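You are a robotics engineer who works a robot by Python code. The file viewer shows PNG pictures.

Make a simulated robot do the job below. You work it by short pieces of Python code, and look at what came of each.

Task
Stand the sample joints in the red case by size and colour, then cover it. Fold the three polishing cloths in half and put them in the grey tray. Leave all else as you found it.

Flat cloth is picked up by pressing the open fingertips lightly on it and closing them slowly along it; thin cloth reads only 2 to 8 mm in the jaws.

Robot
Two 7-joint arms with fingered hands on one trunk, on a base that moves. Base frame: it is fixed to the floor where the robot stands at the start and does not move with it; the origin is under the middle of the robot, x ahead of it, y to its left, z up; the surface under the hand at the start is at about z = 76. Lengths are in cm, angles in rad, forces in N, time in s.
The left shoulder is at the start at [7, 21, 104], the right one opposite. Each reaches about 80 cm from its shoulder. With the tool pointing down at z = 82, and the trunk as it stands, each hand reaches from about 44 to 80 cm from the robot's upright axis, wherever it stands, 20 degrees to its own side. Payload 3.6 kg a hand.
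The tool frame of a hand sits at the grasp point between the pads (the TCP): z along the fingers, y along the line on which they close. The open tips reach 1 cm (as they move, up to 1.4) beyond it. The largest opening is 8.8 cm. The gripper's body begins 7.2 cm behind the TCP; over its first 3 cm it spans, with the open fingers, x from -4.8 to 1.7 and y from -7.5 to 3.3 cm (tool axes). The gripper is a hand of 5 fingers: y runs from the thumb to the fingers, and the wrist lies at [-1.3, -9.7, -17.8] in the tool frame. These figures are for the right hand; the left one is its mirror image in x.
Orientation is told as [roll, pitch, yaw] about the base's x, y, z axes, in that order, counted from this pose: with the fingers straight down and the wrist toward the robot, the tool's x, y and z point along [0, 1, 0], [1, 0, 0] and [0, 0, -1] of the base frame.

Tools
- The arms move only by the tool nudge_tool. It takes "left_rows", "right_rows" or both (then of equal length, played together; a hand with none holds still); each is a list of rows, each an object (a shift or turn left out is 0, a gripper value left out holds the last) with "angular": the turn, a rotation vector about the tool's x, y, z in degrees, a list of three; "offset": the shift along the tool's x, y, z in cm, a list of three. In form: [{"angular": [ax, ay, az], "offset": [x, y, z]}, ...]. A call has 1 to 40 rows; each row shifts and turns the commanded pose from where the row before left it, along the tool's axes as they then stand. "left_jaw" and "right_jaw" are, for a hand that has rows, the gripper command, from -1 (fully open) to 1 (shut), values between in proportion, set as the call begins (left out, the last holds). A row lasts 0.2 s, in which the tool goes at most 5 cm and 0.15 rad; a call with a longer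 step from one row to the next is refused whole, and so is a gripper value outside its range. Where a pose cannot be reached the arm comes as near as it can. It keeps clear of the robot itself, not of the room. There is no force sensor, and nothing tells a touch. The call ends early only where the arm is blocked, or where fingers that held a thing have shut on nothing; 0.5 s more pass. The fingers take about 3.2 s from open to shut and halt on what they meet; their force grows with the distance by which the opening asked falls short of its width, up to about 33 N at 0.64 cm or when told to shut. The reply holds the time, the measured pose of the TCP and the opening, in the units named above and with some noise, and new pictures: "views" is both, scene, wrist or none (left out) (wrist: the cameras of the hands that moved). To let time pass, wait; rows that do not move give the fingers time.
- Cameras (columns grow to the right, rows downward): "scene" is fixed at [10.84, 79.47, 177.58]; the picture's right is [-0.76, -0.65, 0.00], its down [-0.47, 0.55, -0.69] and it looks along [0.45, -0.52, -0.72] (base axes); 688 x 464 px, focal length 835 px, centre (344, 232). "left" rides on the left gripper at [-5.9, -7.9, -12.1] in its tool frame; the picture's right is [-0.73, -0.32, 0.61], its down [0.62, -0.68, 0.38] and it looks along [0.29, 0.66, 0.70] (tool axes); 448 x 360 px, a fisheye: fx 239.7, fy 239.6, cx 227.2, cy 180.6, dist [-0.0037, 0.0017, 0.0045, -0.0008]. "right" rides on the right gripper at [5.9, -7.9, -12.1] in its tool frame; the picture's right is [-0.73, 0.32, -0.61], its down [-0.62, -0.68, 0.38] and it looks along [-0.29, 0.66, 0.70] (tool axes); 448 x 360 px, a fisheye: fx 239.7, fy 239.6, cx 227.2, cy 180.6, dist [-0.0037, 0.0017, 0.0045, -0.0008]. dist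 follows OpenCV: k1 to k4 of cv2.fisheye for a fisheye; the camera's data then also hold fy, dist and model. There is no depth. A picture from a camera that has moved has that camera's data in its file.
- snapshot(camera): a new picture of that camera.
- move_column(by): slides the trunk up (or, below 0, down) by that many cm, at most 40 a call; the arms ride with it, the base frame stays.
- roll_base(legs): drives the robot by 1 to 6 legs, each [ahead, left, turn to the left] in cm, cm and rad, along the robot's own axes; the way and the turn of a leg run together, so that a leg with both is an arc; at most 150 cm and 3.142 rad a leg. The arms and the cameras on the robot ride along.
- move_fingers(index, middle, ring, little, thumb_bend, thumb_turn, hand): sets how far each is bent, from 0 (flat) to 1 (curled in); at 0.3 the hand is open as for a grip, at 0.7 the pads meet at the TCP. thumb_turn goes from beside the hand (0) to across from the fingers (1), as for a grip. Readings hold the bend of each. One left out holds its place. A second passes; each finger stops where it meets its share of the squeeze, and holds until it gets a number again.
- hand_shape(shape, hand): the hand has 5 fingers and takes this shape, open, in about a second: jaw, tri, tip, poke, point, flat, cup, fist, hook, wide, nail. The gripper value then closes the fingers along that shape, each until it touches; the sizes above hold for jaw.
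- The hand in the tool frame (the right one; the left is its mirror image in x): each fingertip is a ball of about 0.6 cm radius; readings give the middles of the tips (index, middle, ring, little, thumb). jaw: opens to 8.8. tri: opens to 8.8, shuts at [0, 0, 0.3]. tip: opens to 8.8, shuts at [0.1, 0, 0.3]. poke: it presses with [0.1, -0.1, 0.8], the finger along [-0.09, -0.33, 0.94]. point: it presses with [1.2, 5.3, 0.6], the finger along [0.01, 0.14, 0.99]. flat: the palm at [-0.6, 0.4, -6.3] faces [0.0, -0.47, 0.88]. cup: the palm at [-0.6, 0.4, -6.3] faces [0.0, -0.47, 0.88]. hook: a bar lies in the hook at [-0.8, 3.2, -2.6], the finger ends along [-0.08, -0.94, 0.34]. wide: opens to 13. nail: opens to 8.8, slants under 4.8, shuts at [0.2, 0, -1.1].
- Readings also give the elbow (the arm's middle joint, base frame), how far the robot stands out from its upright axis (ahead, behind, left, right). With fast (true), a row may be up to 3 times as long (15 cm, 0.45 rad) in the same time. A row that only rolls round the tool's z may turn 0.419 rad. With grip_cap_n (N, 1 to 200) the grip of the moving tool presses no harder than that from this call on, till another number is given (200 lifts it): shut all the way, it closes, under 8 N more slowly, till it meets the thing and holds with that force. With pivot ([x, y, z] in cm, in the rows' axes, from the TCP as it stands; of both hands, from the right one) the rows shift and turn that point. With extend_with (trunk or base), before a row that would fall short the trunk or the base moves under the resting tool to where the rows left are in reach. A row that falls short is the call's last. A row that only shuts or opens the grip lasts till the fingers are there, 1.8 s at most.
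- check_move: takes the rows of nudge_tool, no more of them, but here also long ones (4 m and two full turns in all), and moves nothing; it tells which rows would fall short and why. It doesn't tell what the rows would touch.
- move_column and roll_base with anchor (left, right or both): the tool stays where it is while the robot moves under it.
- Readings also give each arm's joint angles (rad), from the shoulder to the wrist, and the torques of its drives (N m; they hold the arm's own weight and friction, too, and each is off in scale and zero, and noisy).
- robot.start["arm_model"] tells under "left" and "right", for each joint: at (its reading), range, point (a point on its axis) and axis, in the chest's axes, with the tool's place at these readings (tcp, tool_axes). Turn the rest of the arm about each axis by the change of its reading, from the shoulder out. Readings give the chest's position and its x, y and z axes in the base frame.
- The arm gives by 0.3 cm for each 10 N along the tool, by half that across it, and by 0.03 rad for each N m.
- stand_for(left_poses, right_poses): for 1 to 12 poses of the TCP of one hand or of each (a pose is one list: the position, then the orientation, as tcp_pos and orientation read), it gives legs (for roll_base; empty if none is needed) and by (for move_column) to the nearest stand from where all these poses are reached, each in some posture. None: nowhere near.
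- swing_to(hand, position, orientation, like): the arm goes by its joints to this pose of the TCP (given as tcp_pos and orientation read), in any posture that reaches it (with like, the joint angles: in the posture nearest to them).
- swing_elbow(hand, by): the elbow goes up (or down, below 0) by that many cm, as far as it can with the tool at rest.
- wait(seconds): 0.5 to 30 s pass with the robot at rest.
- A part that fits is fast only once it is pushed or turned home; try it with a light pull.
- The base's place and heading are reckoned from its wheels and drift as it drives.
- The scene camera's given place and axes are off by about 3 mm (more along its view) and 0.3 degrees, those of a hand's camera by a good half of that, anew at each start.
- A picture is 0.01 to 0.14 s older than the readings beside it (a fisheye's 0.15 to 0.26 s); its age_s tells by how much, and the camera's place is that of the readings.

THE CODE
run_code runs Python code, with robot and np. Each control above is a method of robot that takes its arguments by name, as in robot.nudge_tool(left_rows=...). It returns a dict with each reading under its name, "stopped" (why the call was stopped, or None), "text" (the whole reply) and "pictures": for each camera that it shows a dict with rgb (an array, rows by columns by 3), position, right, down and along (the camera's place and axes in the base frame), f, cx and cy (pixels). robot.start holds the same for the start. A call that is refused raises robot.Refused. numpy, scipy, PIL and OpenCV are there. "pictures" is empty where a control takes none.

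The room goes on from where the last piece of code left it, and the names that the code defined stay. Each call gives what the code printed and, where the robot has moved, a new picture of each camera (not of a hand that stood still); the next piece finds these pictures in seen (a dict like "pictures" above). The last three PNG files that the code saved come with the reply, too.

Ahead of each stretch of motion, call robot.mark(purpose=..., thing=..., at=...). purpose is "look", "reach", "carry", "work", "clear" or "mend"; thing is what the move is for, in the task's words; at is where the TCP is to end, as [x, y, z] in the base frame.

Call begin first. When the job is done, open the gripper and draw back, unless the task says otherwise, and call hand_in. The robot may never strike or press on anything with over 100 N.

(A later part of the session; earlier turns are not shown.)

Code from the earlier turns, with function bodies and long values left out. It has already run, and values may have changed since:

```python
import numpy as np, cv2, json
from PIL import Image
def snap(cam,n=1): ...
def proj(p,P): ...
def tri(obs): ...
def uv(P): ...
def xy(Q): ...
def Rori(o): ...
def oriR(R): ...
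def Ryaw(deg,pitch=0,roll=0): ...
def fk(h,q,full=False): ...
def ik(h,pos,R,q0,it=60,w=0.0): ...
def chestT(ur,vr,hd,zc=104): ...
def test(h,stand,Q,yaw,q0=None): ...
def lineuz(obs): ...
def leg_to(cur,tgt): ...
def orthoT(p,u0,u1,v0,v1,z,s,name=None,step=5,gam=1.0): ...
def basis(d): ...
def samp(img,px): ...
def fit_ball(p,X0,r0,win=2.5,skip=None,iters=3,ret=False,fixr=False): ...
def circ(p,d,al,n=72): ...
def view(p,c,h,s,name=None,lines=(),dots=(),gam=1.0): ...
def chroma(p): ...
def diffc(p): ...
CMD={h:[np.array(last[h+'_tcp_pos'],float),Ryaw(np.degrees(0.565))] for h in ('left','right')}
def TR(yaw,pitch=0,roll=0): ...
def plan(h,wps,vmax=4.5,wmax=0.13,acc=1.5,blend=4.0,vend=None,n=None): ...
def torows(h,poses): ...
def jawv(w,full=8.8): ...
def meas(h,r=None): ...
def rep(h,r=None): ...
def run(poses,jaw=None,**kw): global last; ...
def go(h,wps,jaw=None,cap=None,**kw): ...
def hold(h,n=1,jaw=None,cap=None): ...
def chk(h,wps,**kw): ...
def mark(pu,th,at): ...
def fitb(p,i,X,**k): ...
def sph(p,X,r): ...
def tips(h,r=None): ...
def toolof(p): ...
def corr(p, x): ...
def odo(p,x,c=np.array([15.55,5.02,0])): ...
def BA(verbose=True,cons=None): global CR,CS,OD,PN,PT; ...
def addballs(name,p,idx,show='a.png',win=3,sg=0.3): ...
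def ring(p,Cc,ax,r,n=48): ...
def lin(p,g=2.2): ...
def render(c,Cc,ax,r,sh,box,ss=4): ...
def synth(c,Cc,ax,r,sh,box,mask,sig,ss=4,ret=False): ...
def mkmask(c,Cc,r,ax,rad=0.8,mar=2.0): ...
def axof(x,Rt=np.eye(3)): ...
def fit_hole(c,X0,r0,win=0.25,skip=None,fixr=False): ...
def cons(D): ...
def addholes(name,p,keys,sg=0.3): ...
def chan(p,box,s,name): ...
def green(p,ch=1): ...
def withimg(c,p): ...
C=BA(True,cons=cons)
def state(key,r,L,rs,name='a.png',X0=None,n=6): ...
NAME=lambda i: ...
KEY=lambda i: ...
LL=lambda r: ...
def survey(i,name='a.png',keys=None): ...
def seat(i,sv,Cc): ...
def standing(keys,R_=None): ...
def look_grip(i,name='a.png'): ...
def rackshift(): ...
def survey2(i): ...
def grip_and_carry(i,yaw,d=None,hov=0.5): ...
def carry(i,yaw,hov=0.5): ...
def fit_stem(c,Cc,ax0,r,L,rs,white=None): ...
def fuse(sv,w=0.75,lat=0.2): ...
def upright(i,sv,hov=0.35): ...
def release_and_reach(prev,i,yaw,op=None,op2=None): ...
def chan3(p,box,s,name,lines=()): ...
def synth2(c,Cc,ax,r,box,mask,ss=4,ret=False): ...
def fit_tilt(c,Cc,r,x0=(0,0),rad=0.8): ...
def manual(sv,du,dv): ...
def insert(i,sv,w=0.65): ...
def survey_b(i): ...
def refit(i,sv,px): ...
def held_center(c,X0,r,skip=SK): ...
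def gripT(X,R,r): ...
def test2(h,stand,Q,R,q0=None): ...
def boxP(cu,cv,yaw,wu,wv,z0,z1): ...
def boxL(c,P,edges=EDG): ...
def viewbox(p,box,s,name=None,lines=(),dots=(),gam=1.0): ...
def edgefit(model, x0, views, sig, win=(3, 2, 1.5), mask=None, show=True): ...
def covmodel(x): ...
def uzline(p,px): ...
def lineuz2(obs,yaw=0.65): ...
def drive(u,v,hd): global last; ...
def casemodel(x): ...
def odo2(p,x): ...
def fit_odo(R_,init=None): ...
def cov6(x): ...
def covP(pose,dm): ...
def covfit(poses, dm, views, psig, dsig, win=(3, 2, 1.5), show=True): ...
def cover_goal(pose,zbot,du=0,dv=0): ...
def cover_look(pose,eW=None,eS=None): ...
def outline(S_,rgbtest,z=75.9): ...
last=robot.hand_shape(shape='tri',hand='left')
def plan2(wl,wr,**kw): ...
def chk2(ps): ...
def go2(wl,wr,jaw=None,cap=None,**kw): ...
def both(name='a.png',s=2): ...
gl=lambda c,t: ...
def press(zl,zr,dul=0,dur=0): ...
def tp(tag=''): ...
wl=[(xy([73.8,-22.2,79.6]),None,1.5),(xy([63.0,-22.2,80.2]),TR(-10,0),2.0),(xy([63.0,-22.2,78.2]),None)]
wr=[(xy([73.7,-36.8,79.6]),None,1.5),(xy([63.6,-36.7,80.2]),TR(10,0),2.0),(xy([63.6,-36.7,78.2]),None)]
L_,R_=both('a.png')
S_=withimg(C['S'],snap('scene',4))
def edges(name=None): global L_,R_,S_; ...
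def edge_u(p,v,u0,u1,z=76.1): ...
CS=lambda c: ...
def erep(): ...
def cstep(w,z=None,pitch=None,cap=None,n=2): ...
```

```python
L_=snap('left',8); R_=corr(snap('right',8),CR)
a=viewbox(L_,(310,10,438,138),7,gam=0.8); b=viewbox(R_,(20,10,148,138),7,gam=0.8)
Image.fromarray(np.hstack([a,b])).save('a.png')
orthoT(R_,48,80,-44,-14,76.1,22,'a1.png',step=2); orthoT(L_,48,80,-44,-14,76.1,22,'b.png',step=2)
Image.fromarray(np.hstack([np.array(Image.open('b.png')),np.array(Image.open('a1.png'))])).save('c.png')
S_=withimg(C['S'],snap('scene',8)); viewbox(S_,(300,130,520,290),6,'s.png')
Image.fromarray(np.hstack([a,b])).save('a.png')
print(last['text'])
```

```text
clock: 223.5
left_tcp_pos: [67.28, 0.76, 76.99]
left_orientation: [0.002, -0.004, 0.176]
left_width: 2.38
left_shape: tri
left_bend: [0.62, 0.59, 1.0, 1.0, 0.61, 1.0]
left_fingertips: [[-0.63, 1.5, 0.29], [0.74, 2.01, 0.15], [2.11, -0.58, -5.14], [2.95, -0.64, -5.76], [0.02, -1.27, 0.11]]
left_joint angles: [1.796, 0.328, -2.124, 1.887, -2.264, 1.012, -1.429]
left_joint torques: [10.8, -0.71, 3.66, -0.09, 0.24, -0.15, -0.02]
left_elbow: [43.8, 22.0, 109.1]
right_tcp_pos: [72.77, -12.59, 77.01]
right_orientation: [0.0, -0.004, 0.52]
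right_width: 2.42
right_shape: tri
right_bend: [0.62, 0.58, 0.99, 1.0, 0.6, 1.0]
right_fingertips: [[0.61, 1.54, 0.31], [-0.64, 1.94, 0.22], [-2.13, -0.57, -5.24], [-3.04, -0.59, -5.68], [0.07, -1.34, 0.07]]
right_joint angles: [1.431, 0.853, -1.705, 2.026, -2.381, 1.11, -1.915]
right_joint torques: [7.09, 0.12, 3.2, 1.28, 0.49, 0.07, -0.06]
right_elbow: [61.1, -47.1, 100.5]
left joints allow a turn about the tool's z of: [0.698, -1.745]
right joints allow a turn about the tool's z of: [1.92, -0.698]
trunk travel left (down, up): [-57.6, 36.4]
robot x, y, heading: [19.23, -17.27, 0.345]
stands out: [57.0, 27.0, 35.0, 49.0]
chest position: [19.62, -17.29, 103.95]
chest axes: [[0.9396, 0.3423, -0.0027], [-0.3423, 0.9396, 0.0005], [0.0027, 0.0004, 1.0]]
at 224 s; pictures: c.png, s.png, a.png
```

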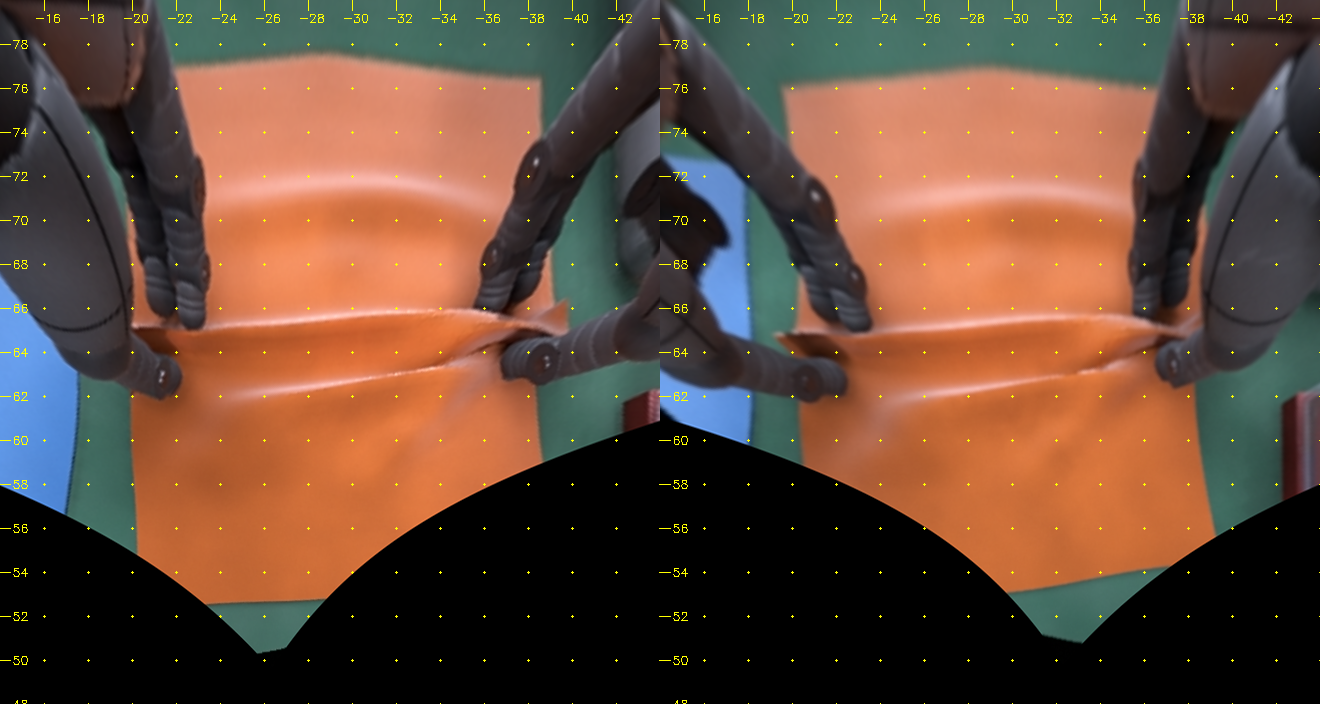

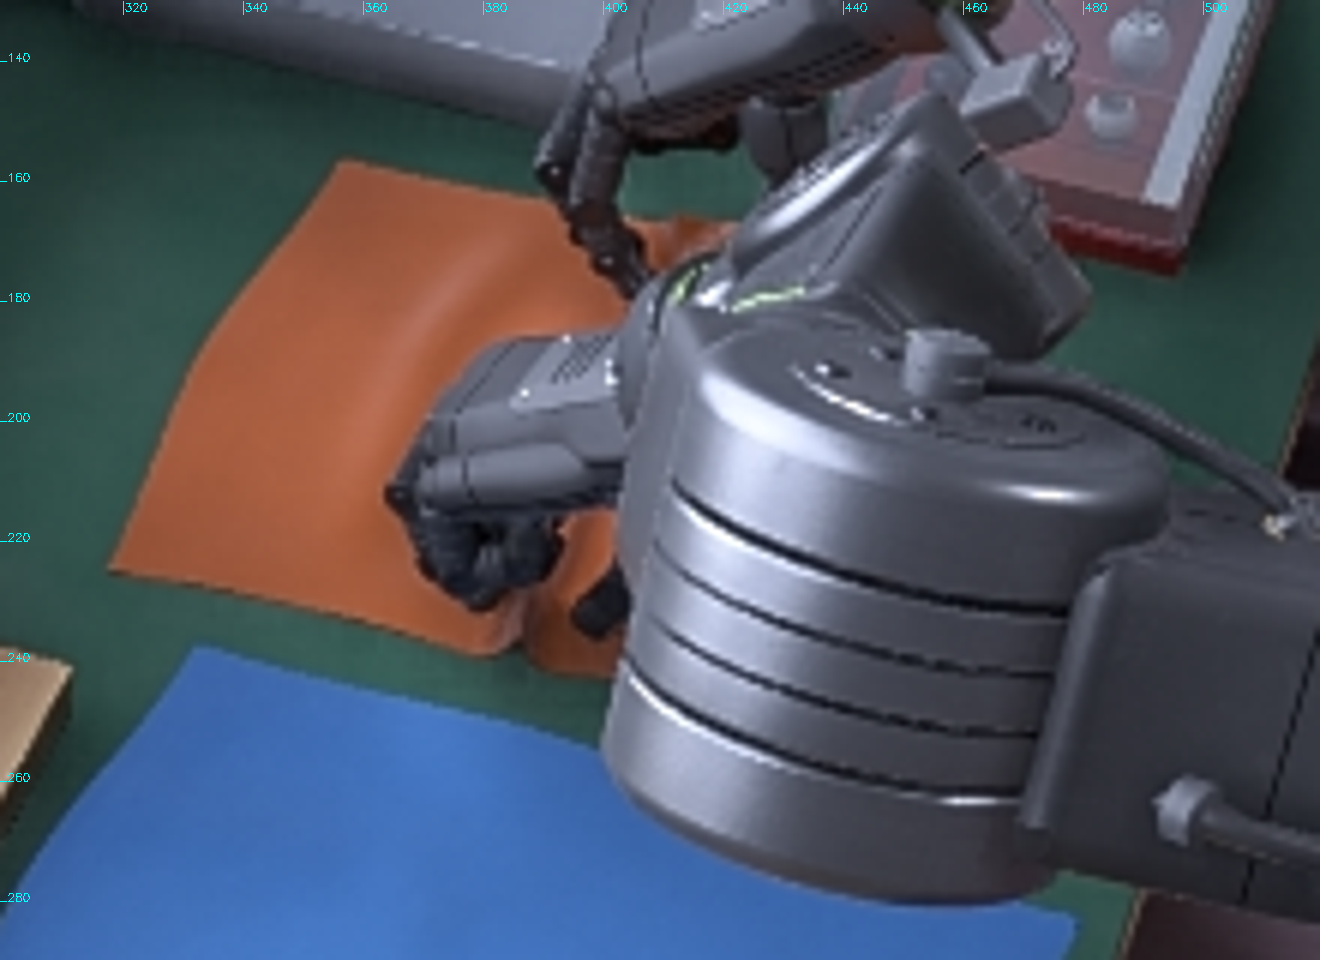

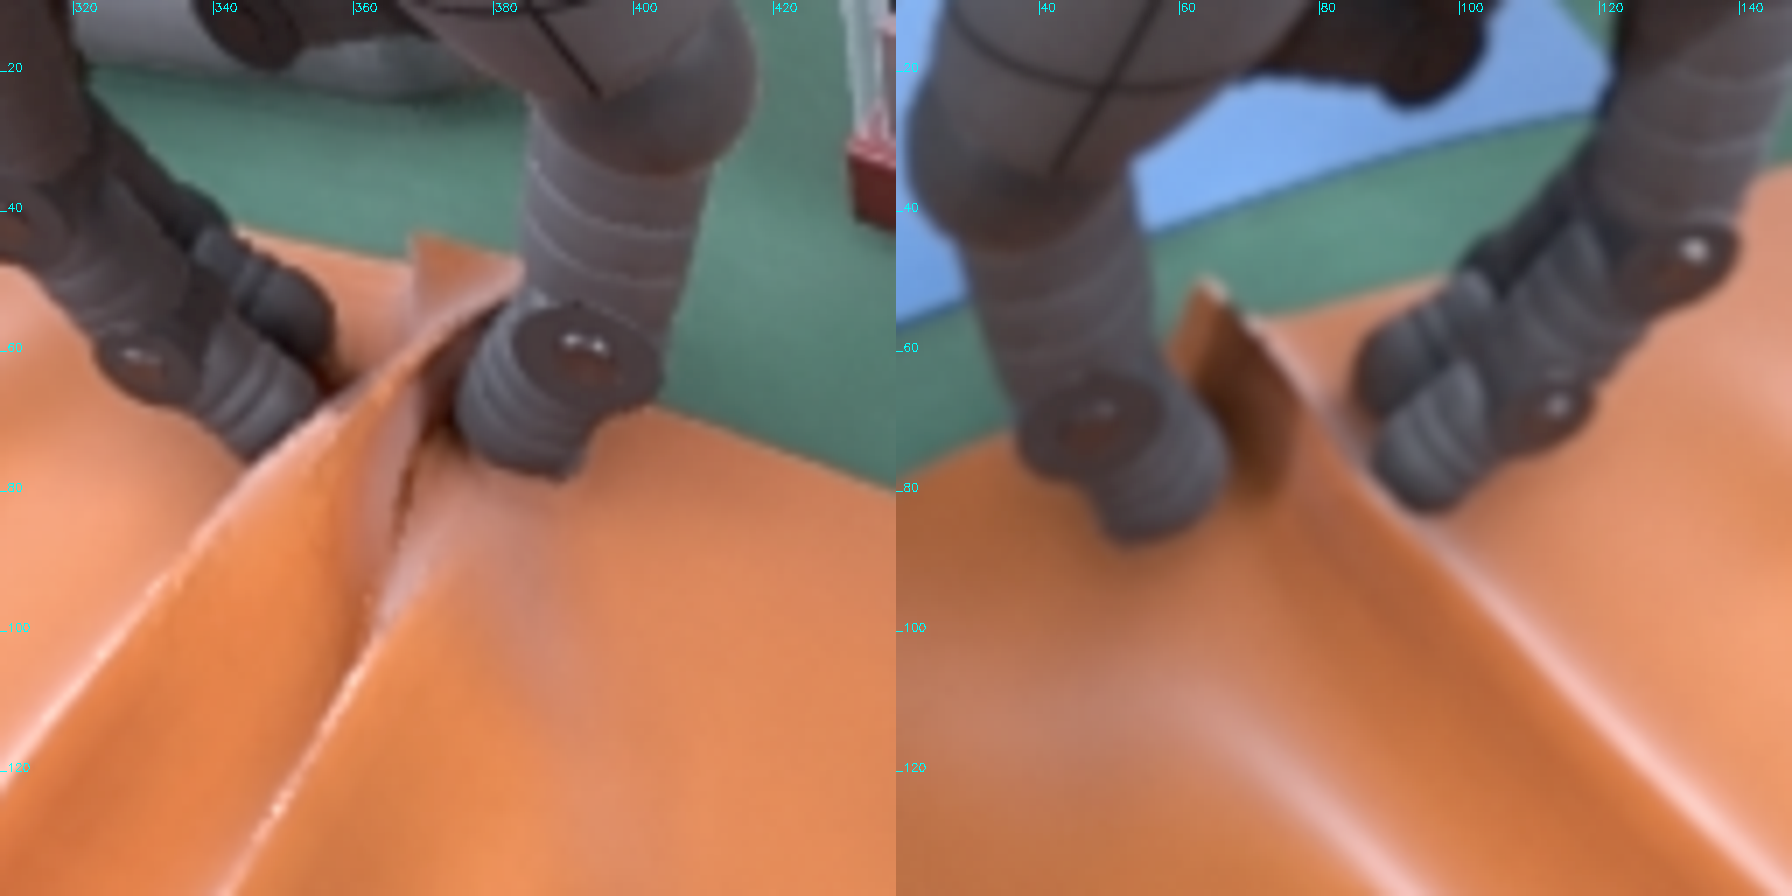

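```python
mark('mend','orange polishing cloth',xy([65.5,-36.6,77.0]))
go2([(xy([63.45,-22.3,77.7]),None)],[(xy([64.05,-36.7,77.7]),None)]); tp('up')
wl=[(xy([64.95,-22.5,77.8]),None,0.3),(xy([64.95,-22.5,77.0]),None)]
wr=[(xy([65.45,-36.5,77.8]),None,0.3),(xy([65.45,-36.5,77.0]),None)]
ps=plan2(wl,wr,acc=0.3,vmax=0.45,vend=0.15); print(len(ps['left']))
run(ps,jawv(4.3)); tp('press w4.3'); erep()
Image.fromarray(np.hstack([viewbox(L_,(0,0,448,360),2),viewbox(R_,(0,0,448,360),2)])).save('a.png')
```

```text
left t 224.4 stop None uv [ 63.4  -22.36  77.76] err [-0.05 -0.06  0.06] rot err [0.09 0.13 0.08] w 2.31 chest z 103.93
   tips [[-0.75, 1.73, 0.36], [0.69, 1.91, 0.33], [2.11, -0.59, -4.86], [3.09, -0.68, -5.3], [0.0, -1.9, 0.25]] q [1.812, 0.332, -2.115, 1.895, -2.238, 1.018, -1.443] tau [13.77, 0.09, 5.01, -1.49, -0.36, -0.02, 0.01]
right t 224.4 stop None uv [ 63.99 -36.71  77.72] err [-0.06 -0.01  0.02] rot err [-0.   -0.   -0.21] w 2.97 chest z 103.93
   tips [[0.67, 2.05, 0.26], [-0.71, 2.2, 0.37], [-2.01, -0.48, -4.88], [-3.07, -0.6, -5.38], [0.03, -2.27, 0.33]] q [1.445, 0.857, -1.698, 2.037, -2.358, 1.122, -1.923] tau [9.01, -0.42, 6.14, -0.02, -0.33, -0.22, -0.03]
left w 2.31 bend [0.59, 0.58, 0.96, 0.97, 0.6, 1.0] | idx [ 64.98 -23.4   77.4 ] mid [ 65.4  -22.01  77.43] th [ 61.53 -22.04  77.51] | tool z [0.36 0.33 0.25] y [ 1.73  1.91 -1.9 ]
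right w 2.97 bend [0.56, 0.56, 0.97, 0.98, 0.56, 1.0] | idx [ 65.9  -35.7   77.46] mid [ 66.28 -37.04  77.35] th [ 61.75 -37.07  77.39] | tool z [0.26 0.37 0.33] y [ 2.05  2.2  -2.27]
7
left t 226.5 stop None uv [ 64.91 -22.47  77.1 ] err [-0.04  0.03  0.1 ] rot err [-0.    0.    0.08] w 4.23 chest z 104.08
   tips [[-0.74, 2.84, 0.44], [0.72, 2.73, 0.32], [2.1, -0.6, -4.65], [3.04, -0.75, -5.11], [0.01, -2.82, 0.27]] q [1.787, 0.316, -2.121, 1.826, -2.236, 0.983, -1.477] tau [12.68, 0.49, 4.16, -1.42, -0.19, 0.18, 0.0]
right t 226.5 stop None uv [ 65.43 -36.49  77.08] err [-0.02  0.01  0.08] rot err [-0.   -0.   -0.09] w 4.3 chest z 104.08
   tips [[0.72, 2.8, 0.19], [-0.7, 2.74, 0.22], [-2.15, -0.58, -4.62], [-3.12, -0.75, -5.17], [-0.03, -2.79, 0.24]] q [1.449, 0.824, -1.719, 1.969, -2.354, 1.082, -1.937] tau [8.28, 0.85, 5.11, -0.95, -0.14, 0.17, -0.08]
left w 4.23 bend [0.5, 0.51, 0.95, 0.96, 0.51, 1.0] | idx [ 67.58 -23.68  76.66] mid [ 67.72 -22.23  76.78] th [ 62.13 -21.97  76.83] | tool z [0.44 0.32 0.27] y [ 2.84  2.73 -2.82]
right w 4.3 bend [0.5, 0.51, 0.95, 0.96, 0.51, 1.0] | idx [ 68.06 -35.3   76.89] mid [ 68.25 -36.71  76.86] th [ 62.68 -37.    76.84] | tool z [0.19 0.22 0.24] y [ 2.8   2.74 -2.79]
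near L [np.float64(53.28), np.float64(52.6), np.float64(52.66)] near R [np.float64(53.22), np.float64(53.48), np.float64(53.76)] far S [np.float64(76.04), np.float64(76.26), np.float64(76.82), np.float64(76.08), np.float64(75.96)]
at 226 s; pictures: scene, right, left, a.png
```

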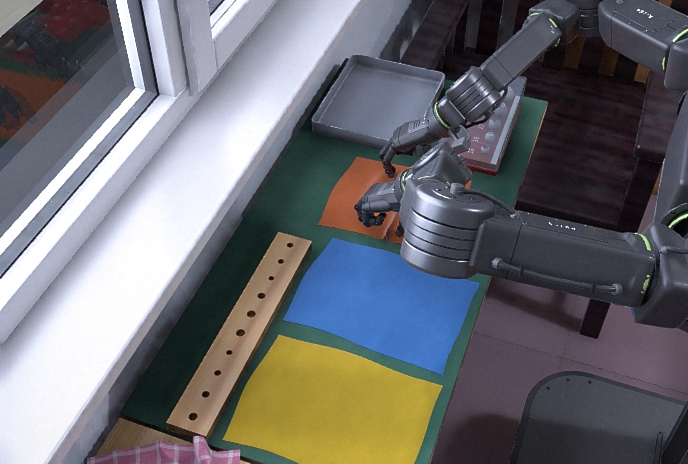

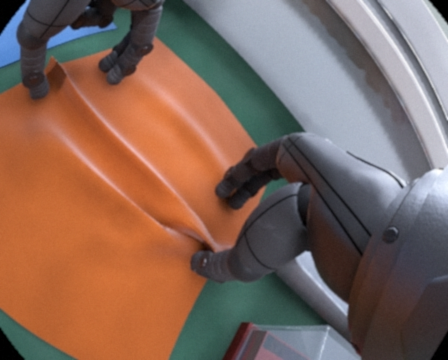

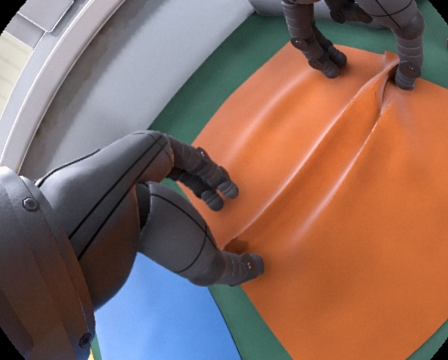

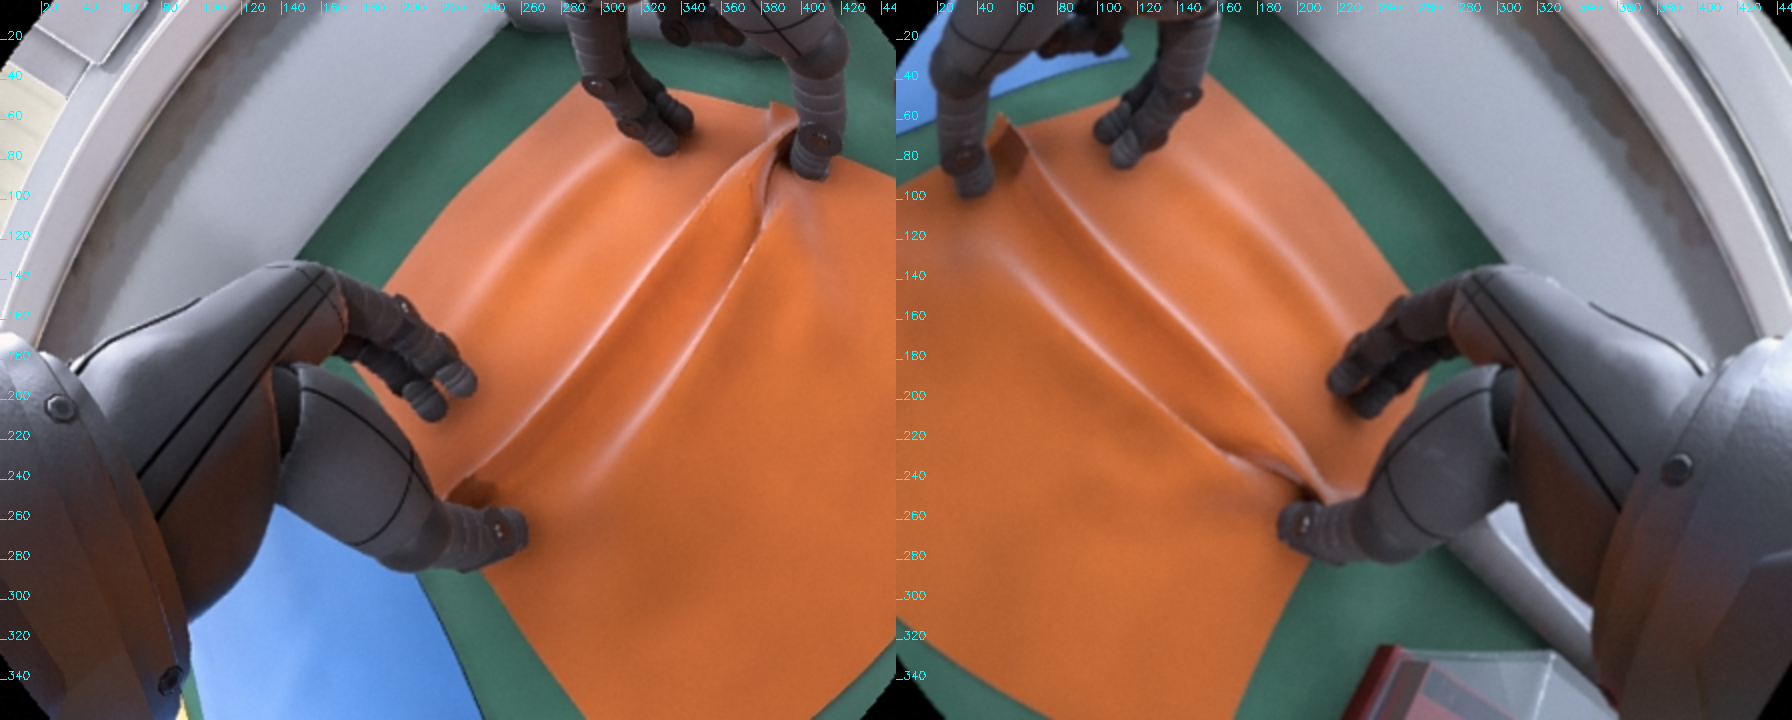

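```python
mark('reach','orange polishing cloth',CMD['right'][0])
cstep(0,76.95,cap=6,n=8); erep()
L_=snap('left',5); R_=corr(snap('right',5),CR)
Image.fromarray(np.hstack([viewbox(L_,(0,0,448,360),2),viewbox(R_,(0,0,448,360),2)])).save('a.png')
a=viewbox(L_,(310,10,438,138),7,gam=0.8); b=viewbox(R_,(20,10,148,138),7,gam=0.8)
Image.fromarray(np.hstack([a,b])).save('b.png')
```

```text
left t 230.5 stop None uv [ 64.87 -22.55  77.18] err [-0.08 -0.05  0.23] rot err [ 0.09  0.13 -0.03] w 0.0 chest z 104.08
   tips [[-0.69, 0.05, 0.35], [0.76, 0.26, 0.43], [2.11, -0.43, -5.48], [3.12, -0.56, -5.96], [0.12, -1.0, 0.44]] q [1.789, 0.314, -2.119, 1.822, -2.231, 0.981, -1.48] tau [12.25, 0.66, 3.61, -1.49, -0.33, 0.14, 0.0]
right t 230.5 stop None uv [ 65.35 -36.48  77.11] err [-0.1   0.02  0.16] rot err [-0.1  -0.06 -0.21] w 0.07 chest z 104.08
   tips [[0.82, -0.02, 0.29], [-0.72, 1.14, 0.15], [-2.12, -0.38, -5.51], [-3.09, -0.5, -6.0], [-0.06, -0.96, 0.27]] q [1.449, 0.822, -1.719, 1.967, -2.353, 1.084, -1.937] tau [8.26, 0.15, 5.36, -0.69, -0.39, 0.01, 0.05]
left w 0.0 bend [0.71, 0.71, 1.0, 1.0, 0.7, 1.0] | idx [ 64.8  -23.23  76.83] mid [ 65.26 -21.84  76.75] th [ 63.91 -22.25  76.74] | tool z [0.35 0.43 0.44] y [ 0.05  0.26 -1.  ]
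right w 0.07 bend [0.7, 0.66, 1.0, 1.0, 0.69, 1.0] | idx [ 65.19 -35.68  76.82] mid [ 66.6  -37.    76.96] th [ 64.42 -36.71  76.84] | tool z [0.29 0.15 0.27] y [-0.02  1.14 -0.96]
near L [np.float64(53.46), np.float64(53.54), np.float64(53.6)] near R [np.float64(54.2), np.float64(54.5), np.float64(54.84)] far S [np.float64(75.66), np.float64(75.7), np.float64(75.9), np.float64(74.84), np.float64(74.56)]
at 231 s; pictures: scene, right, left, a.png, b.png
```

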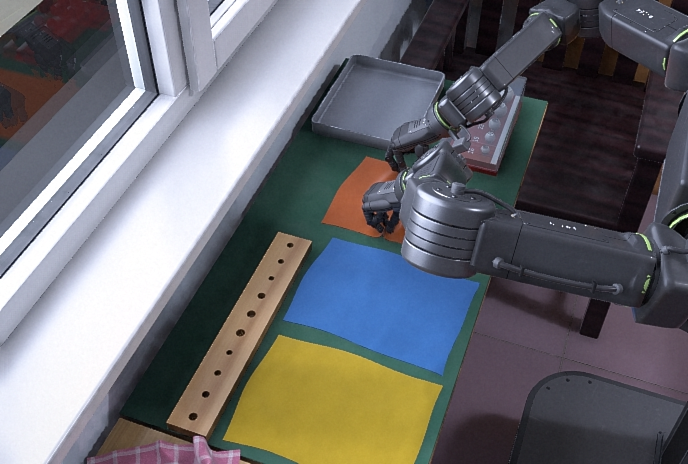

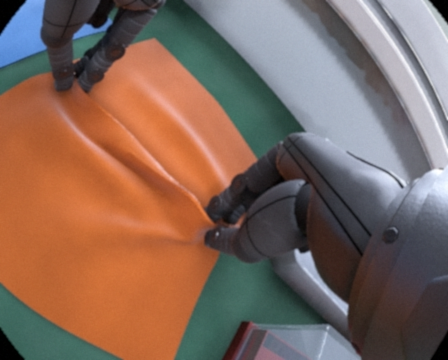

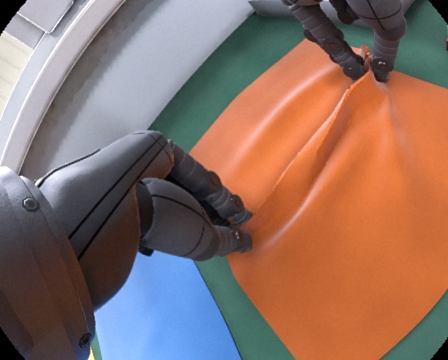

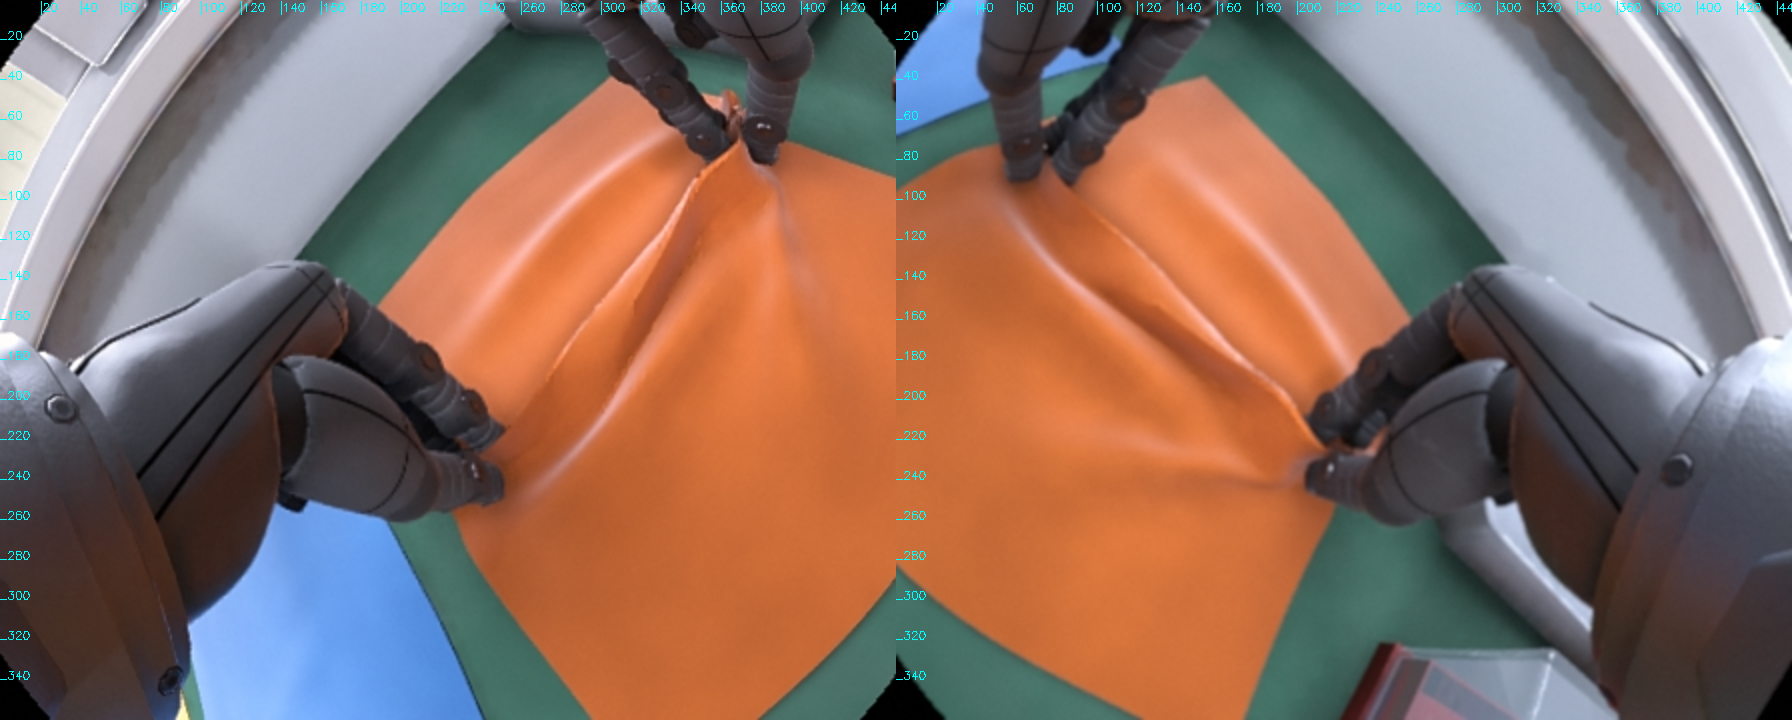

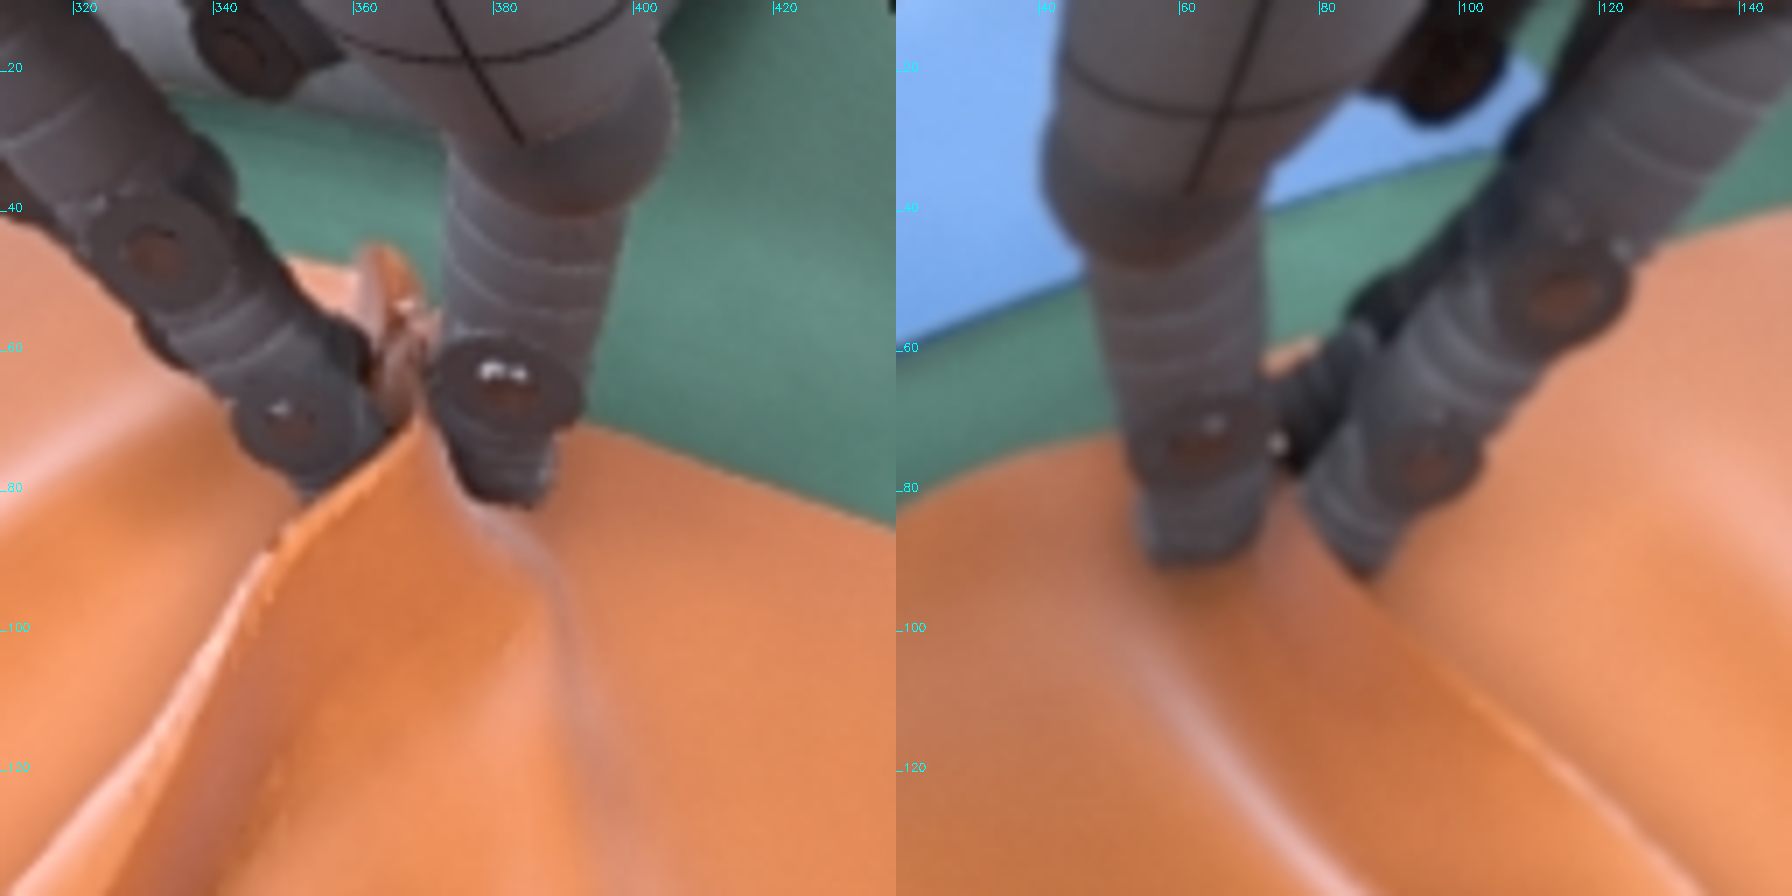

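```python
mark('work','orange polishing cloth',xy([65.4,-36.5,81]))
def lk(n=4,zoom=True):
    global L_,R_
    L_=snap('left',n); R_=corr(snap('right',n),CR)
    Image.fromarray(np.hstack([viewbox(L_,(0,0,448,360),2),viewbox(R_,(0,0,448,360),2)])).save('a.png')
    if zoom:
        a=viewbox(L_,(310,20,438,148),6,gam=0.8); b=viewbox(R_,(20,20,148,148),6,gam=0.8)
        Image.fromarray(np.hstack([a,b])).save('b.png')
go2([(xy([64.95,-22.5,81.0]),None)],[(xy([65.4,-36.5,81.0]),None)],acc=0.4,vmax=0.8,vend=0.6); tp('lift'); lk()
```

```text
left t 232.5 stop None uv [ 64.98 -22.51  81.05] err [ 0.03 -0.01  0.05] rot err [0.11 0.02 0.08] w 0.0 chest z 104.07
   tips [[-0.69, 0.05, 0.35], [0.81, 0.29, 0.41], [2.1, -0.3, -5.54], [3.06, -0.41, -6.05], [0.12, -1.0, 0.44]] q [1.868, 0.339, -2.079, 1.855, -2.133, 1.007, -1.538] tau [13.77, 0.18, 4.86, -1.74, -0.42, 0.04, 0.04]
right t 232.5 stop None uv [ 65.39 -36.48  81.  ] err [-0.01  0.02  0.  ] rot err [-0.06  0.1  -0.21] w 0.03 chest z 104.07
   tips [[0.82, -0.02, 0.29], [-0.78, 1.25, 0.13], [-2.12, -0.38, -5.51], [-3.09, -0.5, -6.0], [-0.2, -0.82, 0.21]] q [1.52, 0.84, -1.677, 2.004, -2.257, 1.141, -1.976] tau [9.69, 0.08, 7.09, -0.06, -0.54, -0.15, 0.02]
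left w 0.0 bend [0.71, 0.71, 1.0, 1.0, 0.7, 1.0] | idx [ 64.91 -23.2   80.7 ] mid [ 65.4  -21.76  80.64] th [ 64.01 -22.22  80.61] | tool z [0.35 0.41 0.44] y [ 0.05  0.29 -1.  ]
right w 0.03 bend [0.7, 0.66, 1.0, 1.0, 0.69, 1.0] | idx [ 65.23 -35.68  80.71] mid [ 66.75 -37.04  80.87] th [ 64.61 -36.82  80.79] | tool z [0.29 0.13 0.21] y [-0.02  1.25 -0.82]
at 232 s; pictures: scene, right, left, a.png, b.png
```

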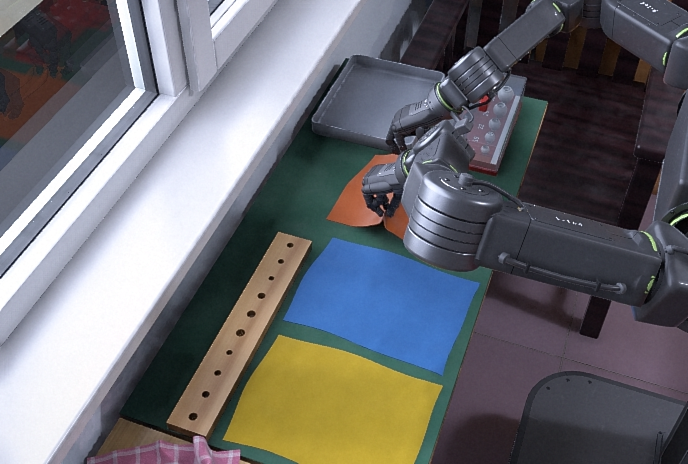

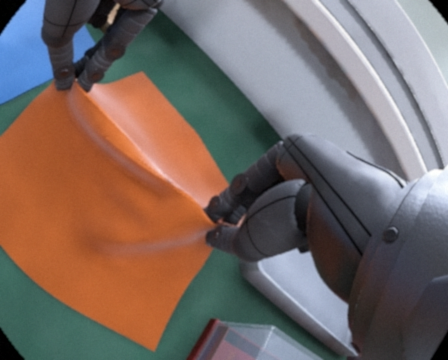

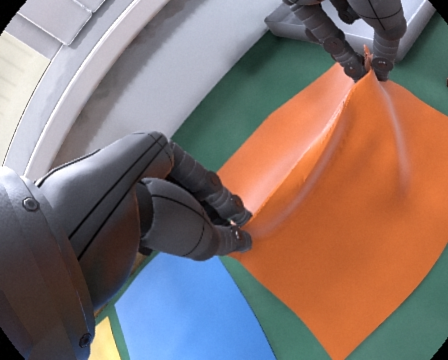

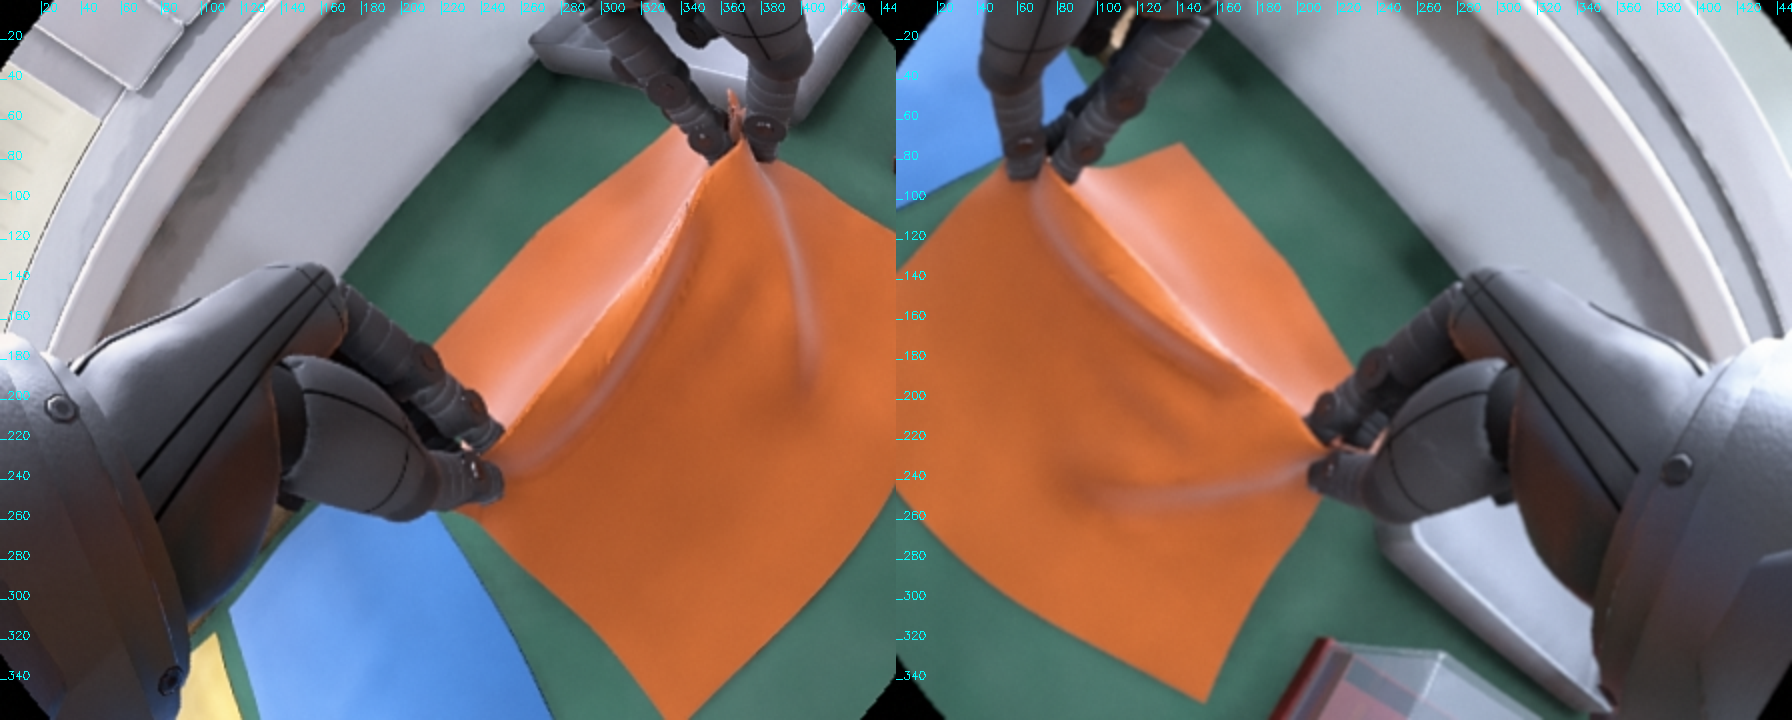

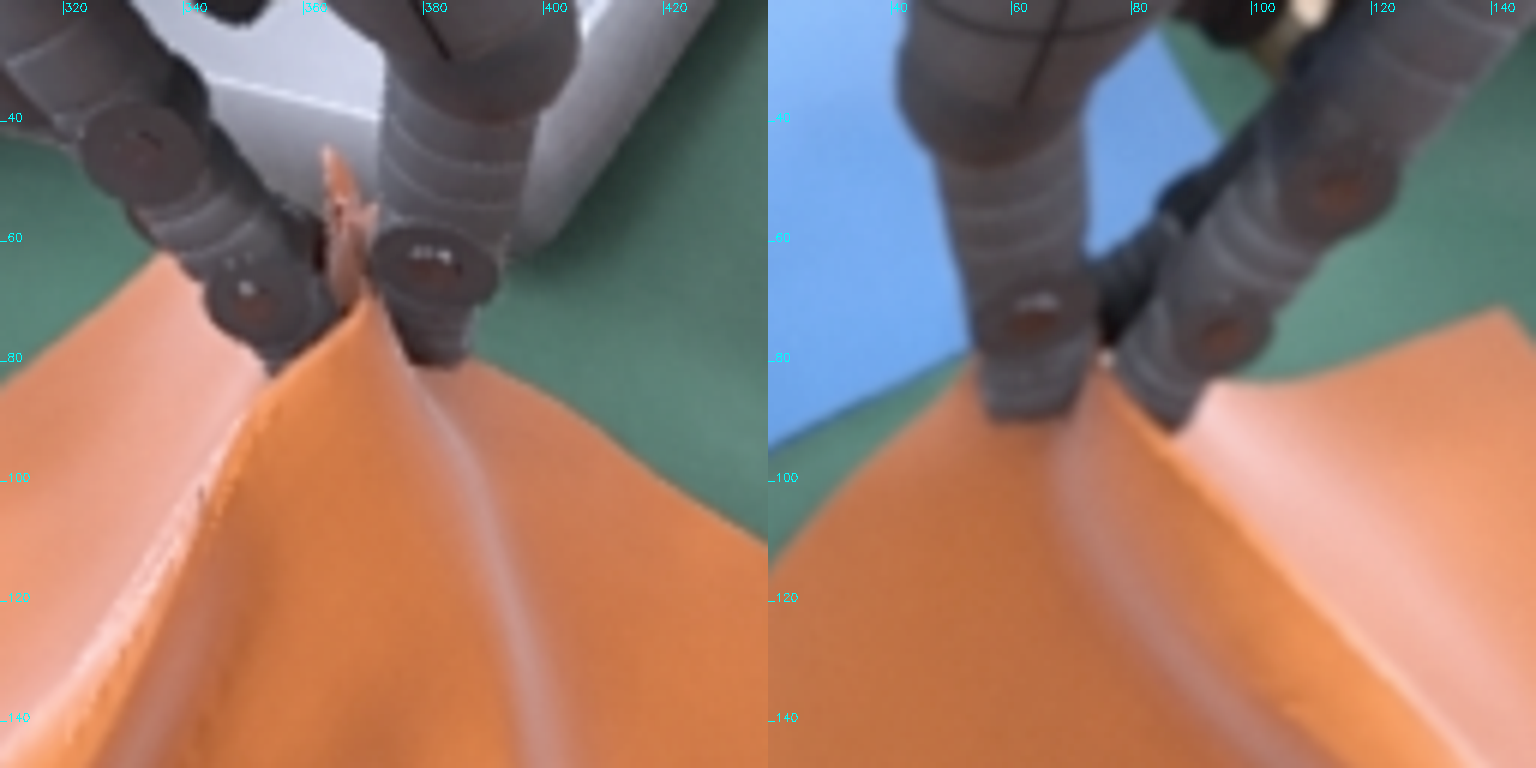

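```python
wl=[(xy([65.2,-22.45,86.0]),None,2.0),(xy([66.0,-22.4,91.8]),None)]; wr=[(xy([65.5,-36.55,86.0]),None,2.0),(xy([66.0,-36.6,91.8]),None)]
ps=plan2(wl,wr,acc=0.6,vmax=1.6,vend=0.5); chk2(ps)
mark('work','orange polishing cloth',xy([66,-36.6,91.8]))
run(ps); tp('hang'); lk()
S_=withimg(C['S'],snap('scene',8)); viewbox(S_,(280,90,520,290),5,'s.png')
```

```text
every row is in reach
left fingertips at the last pose, as now bent (base frame): [[69.8, 0.9, 91.6], [69.8, 2.4, 91.5], [68.9, 3.6, 97.4], [68.7, 4.6, 97.9], [68.6, 1.5, 91.5]]
right fingertips at the last pose, as now bent (base frame): [[74.0, -11.0, 91.5], [75.9, -11.9, 91.6], [75.1, -13.8, 97.3], [75.6, -14.7, 97.7], [73.8, -12.4, 91.6]]
left t 234.8 stop None uv [ 65.97 -22.36  91.81] err [-0.03  0.04  0.01] rot err [ 0.09  0.13 -0.03] w 0.0 chest z 103.9
   tips [[-0.69, 0.05, 0.35], [0.81, 0.29, 0.41], [2.1, -0.3, -5.54], [3.06, -0.41, -6.05], [0.12, -1.0, 0.44]] q [2.063, 0.377, -1.969, 1.813, -1.826, 1.068, -1.766] tau [13.56, 0.79, 5.15, -2.76, -0.37, -0.01, 0.02]
right t 234.8 stop None uv [ 65.97 -36.52  91.79] err [-0.03  0.08 -0.01] rot err [-0.06  0.1  -0.09] w 0.03 chest z 103.9
   tips [[0.82, -0.02, 0.29], [-0.78, 1.25, 0.13], [-2.12, -0.38, -5.51], [-3.09, -0.5, -6.0], [-0.2, -0.82, 0.21]] q [1.787, 0.831, -1.644, 1.976, -1.958, 1.243, -2.086] tau [9.77, -2.78, 6.92, -1.86, -0.37, -0.23, -0.01]
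left w 0.0 bend [0.71, 0.71, 1.0, 1.0, 0.7, 1.0] | idx [ 65.9  -23.05  91.46] mid [ 66.4  -21.61  91.4 ] th [ 65.01 -22.07  91.37] | tool z [0.35 0.41 0.44] y [ 0.05  0.29 -1.  ]
right w 0.03 bend [0.7, 0.66, 1.0, 1.0, 0.69, 1.0] | idx [ 65.8  -35.72  91.5 ] mid [ 67.33 -37.08  91.66] th [ 65.19 -36.86  91.58] | tool z [0.29 0.13 0.21] y [-0.02  1.25 -0.82]
at 239 s; pictures: scene, right, left, a.png, b.png, s.png
```

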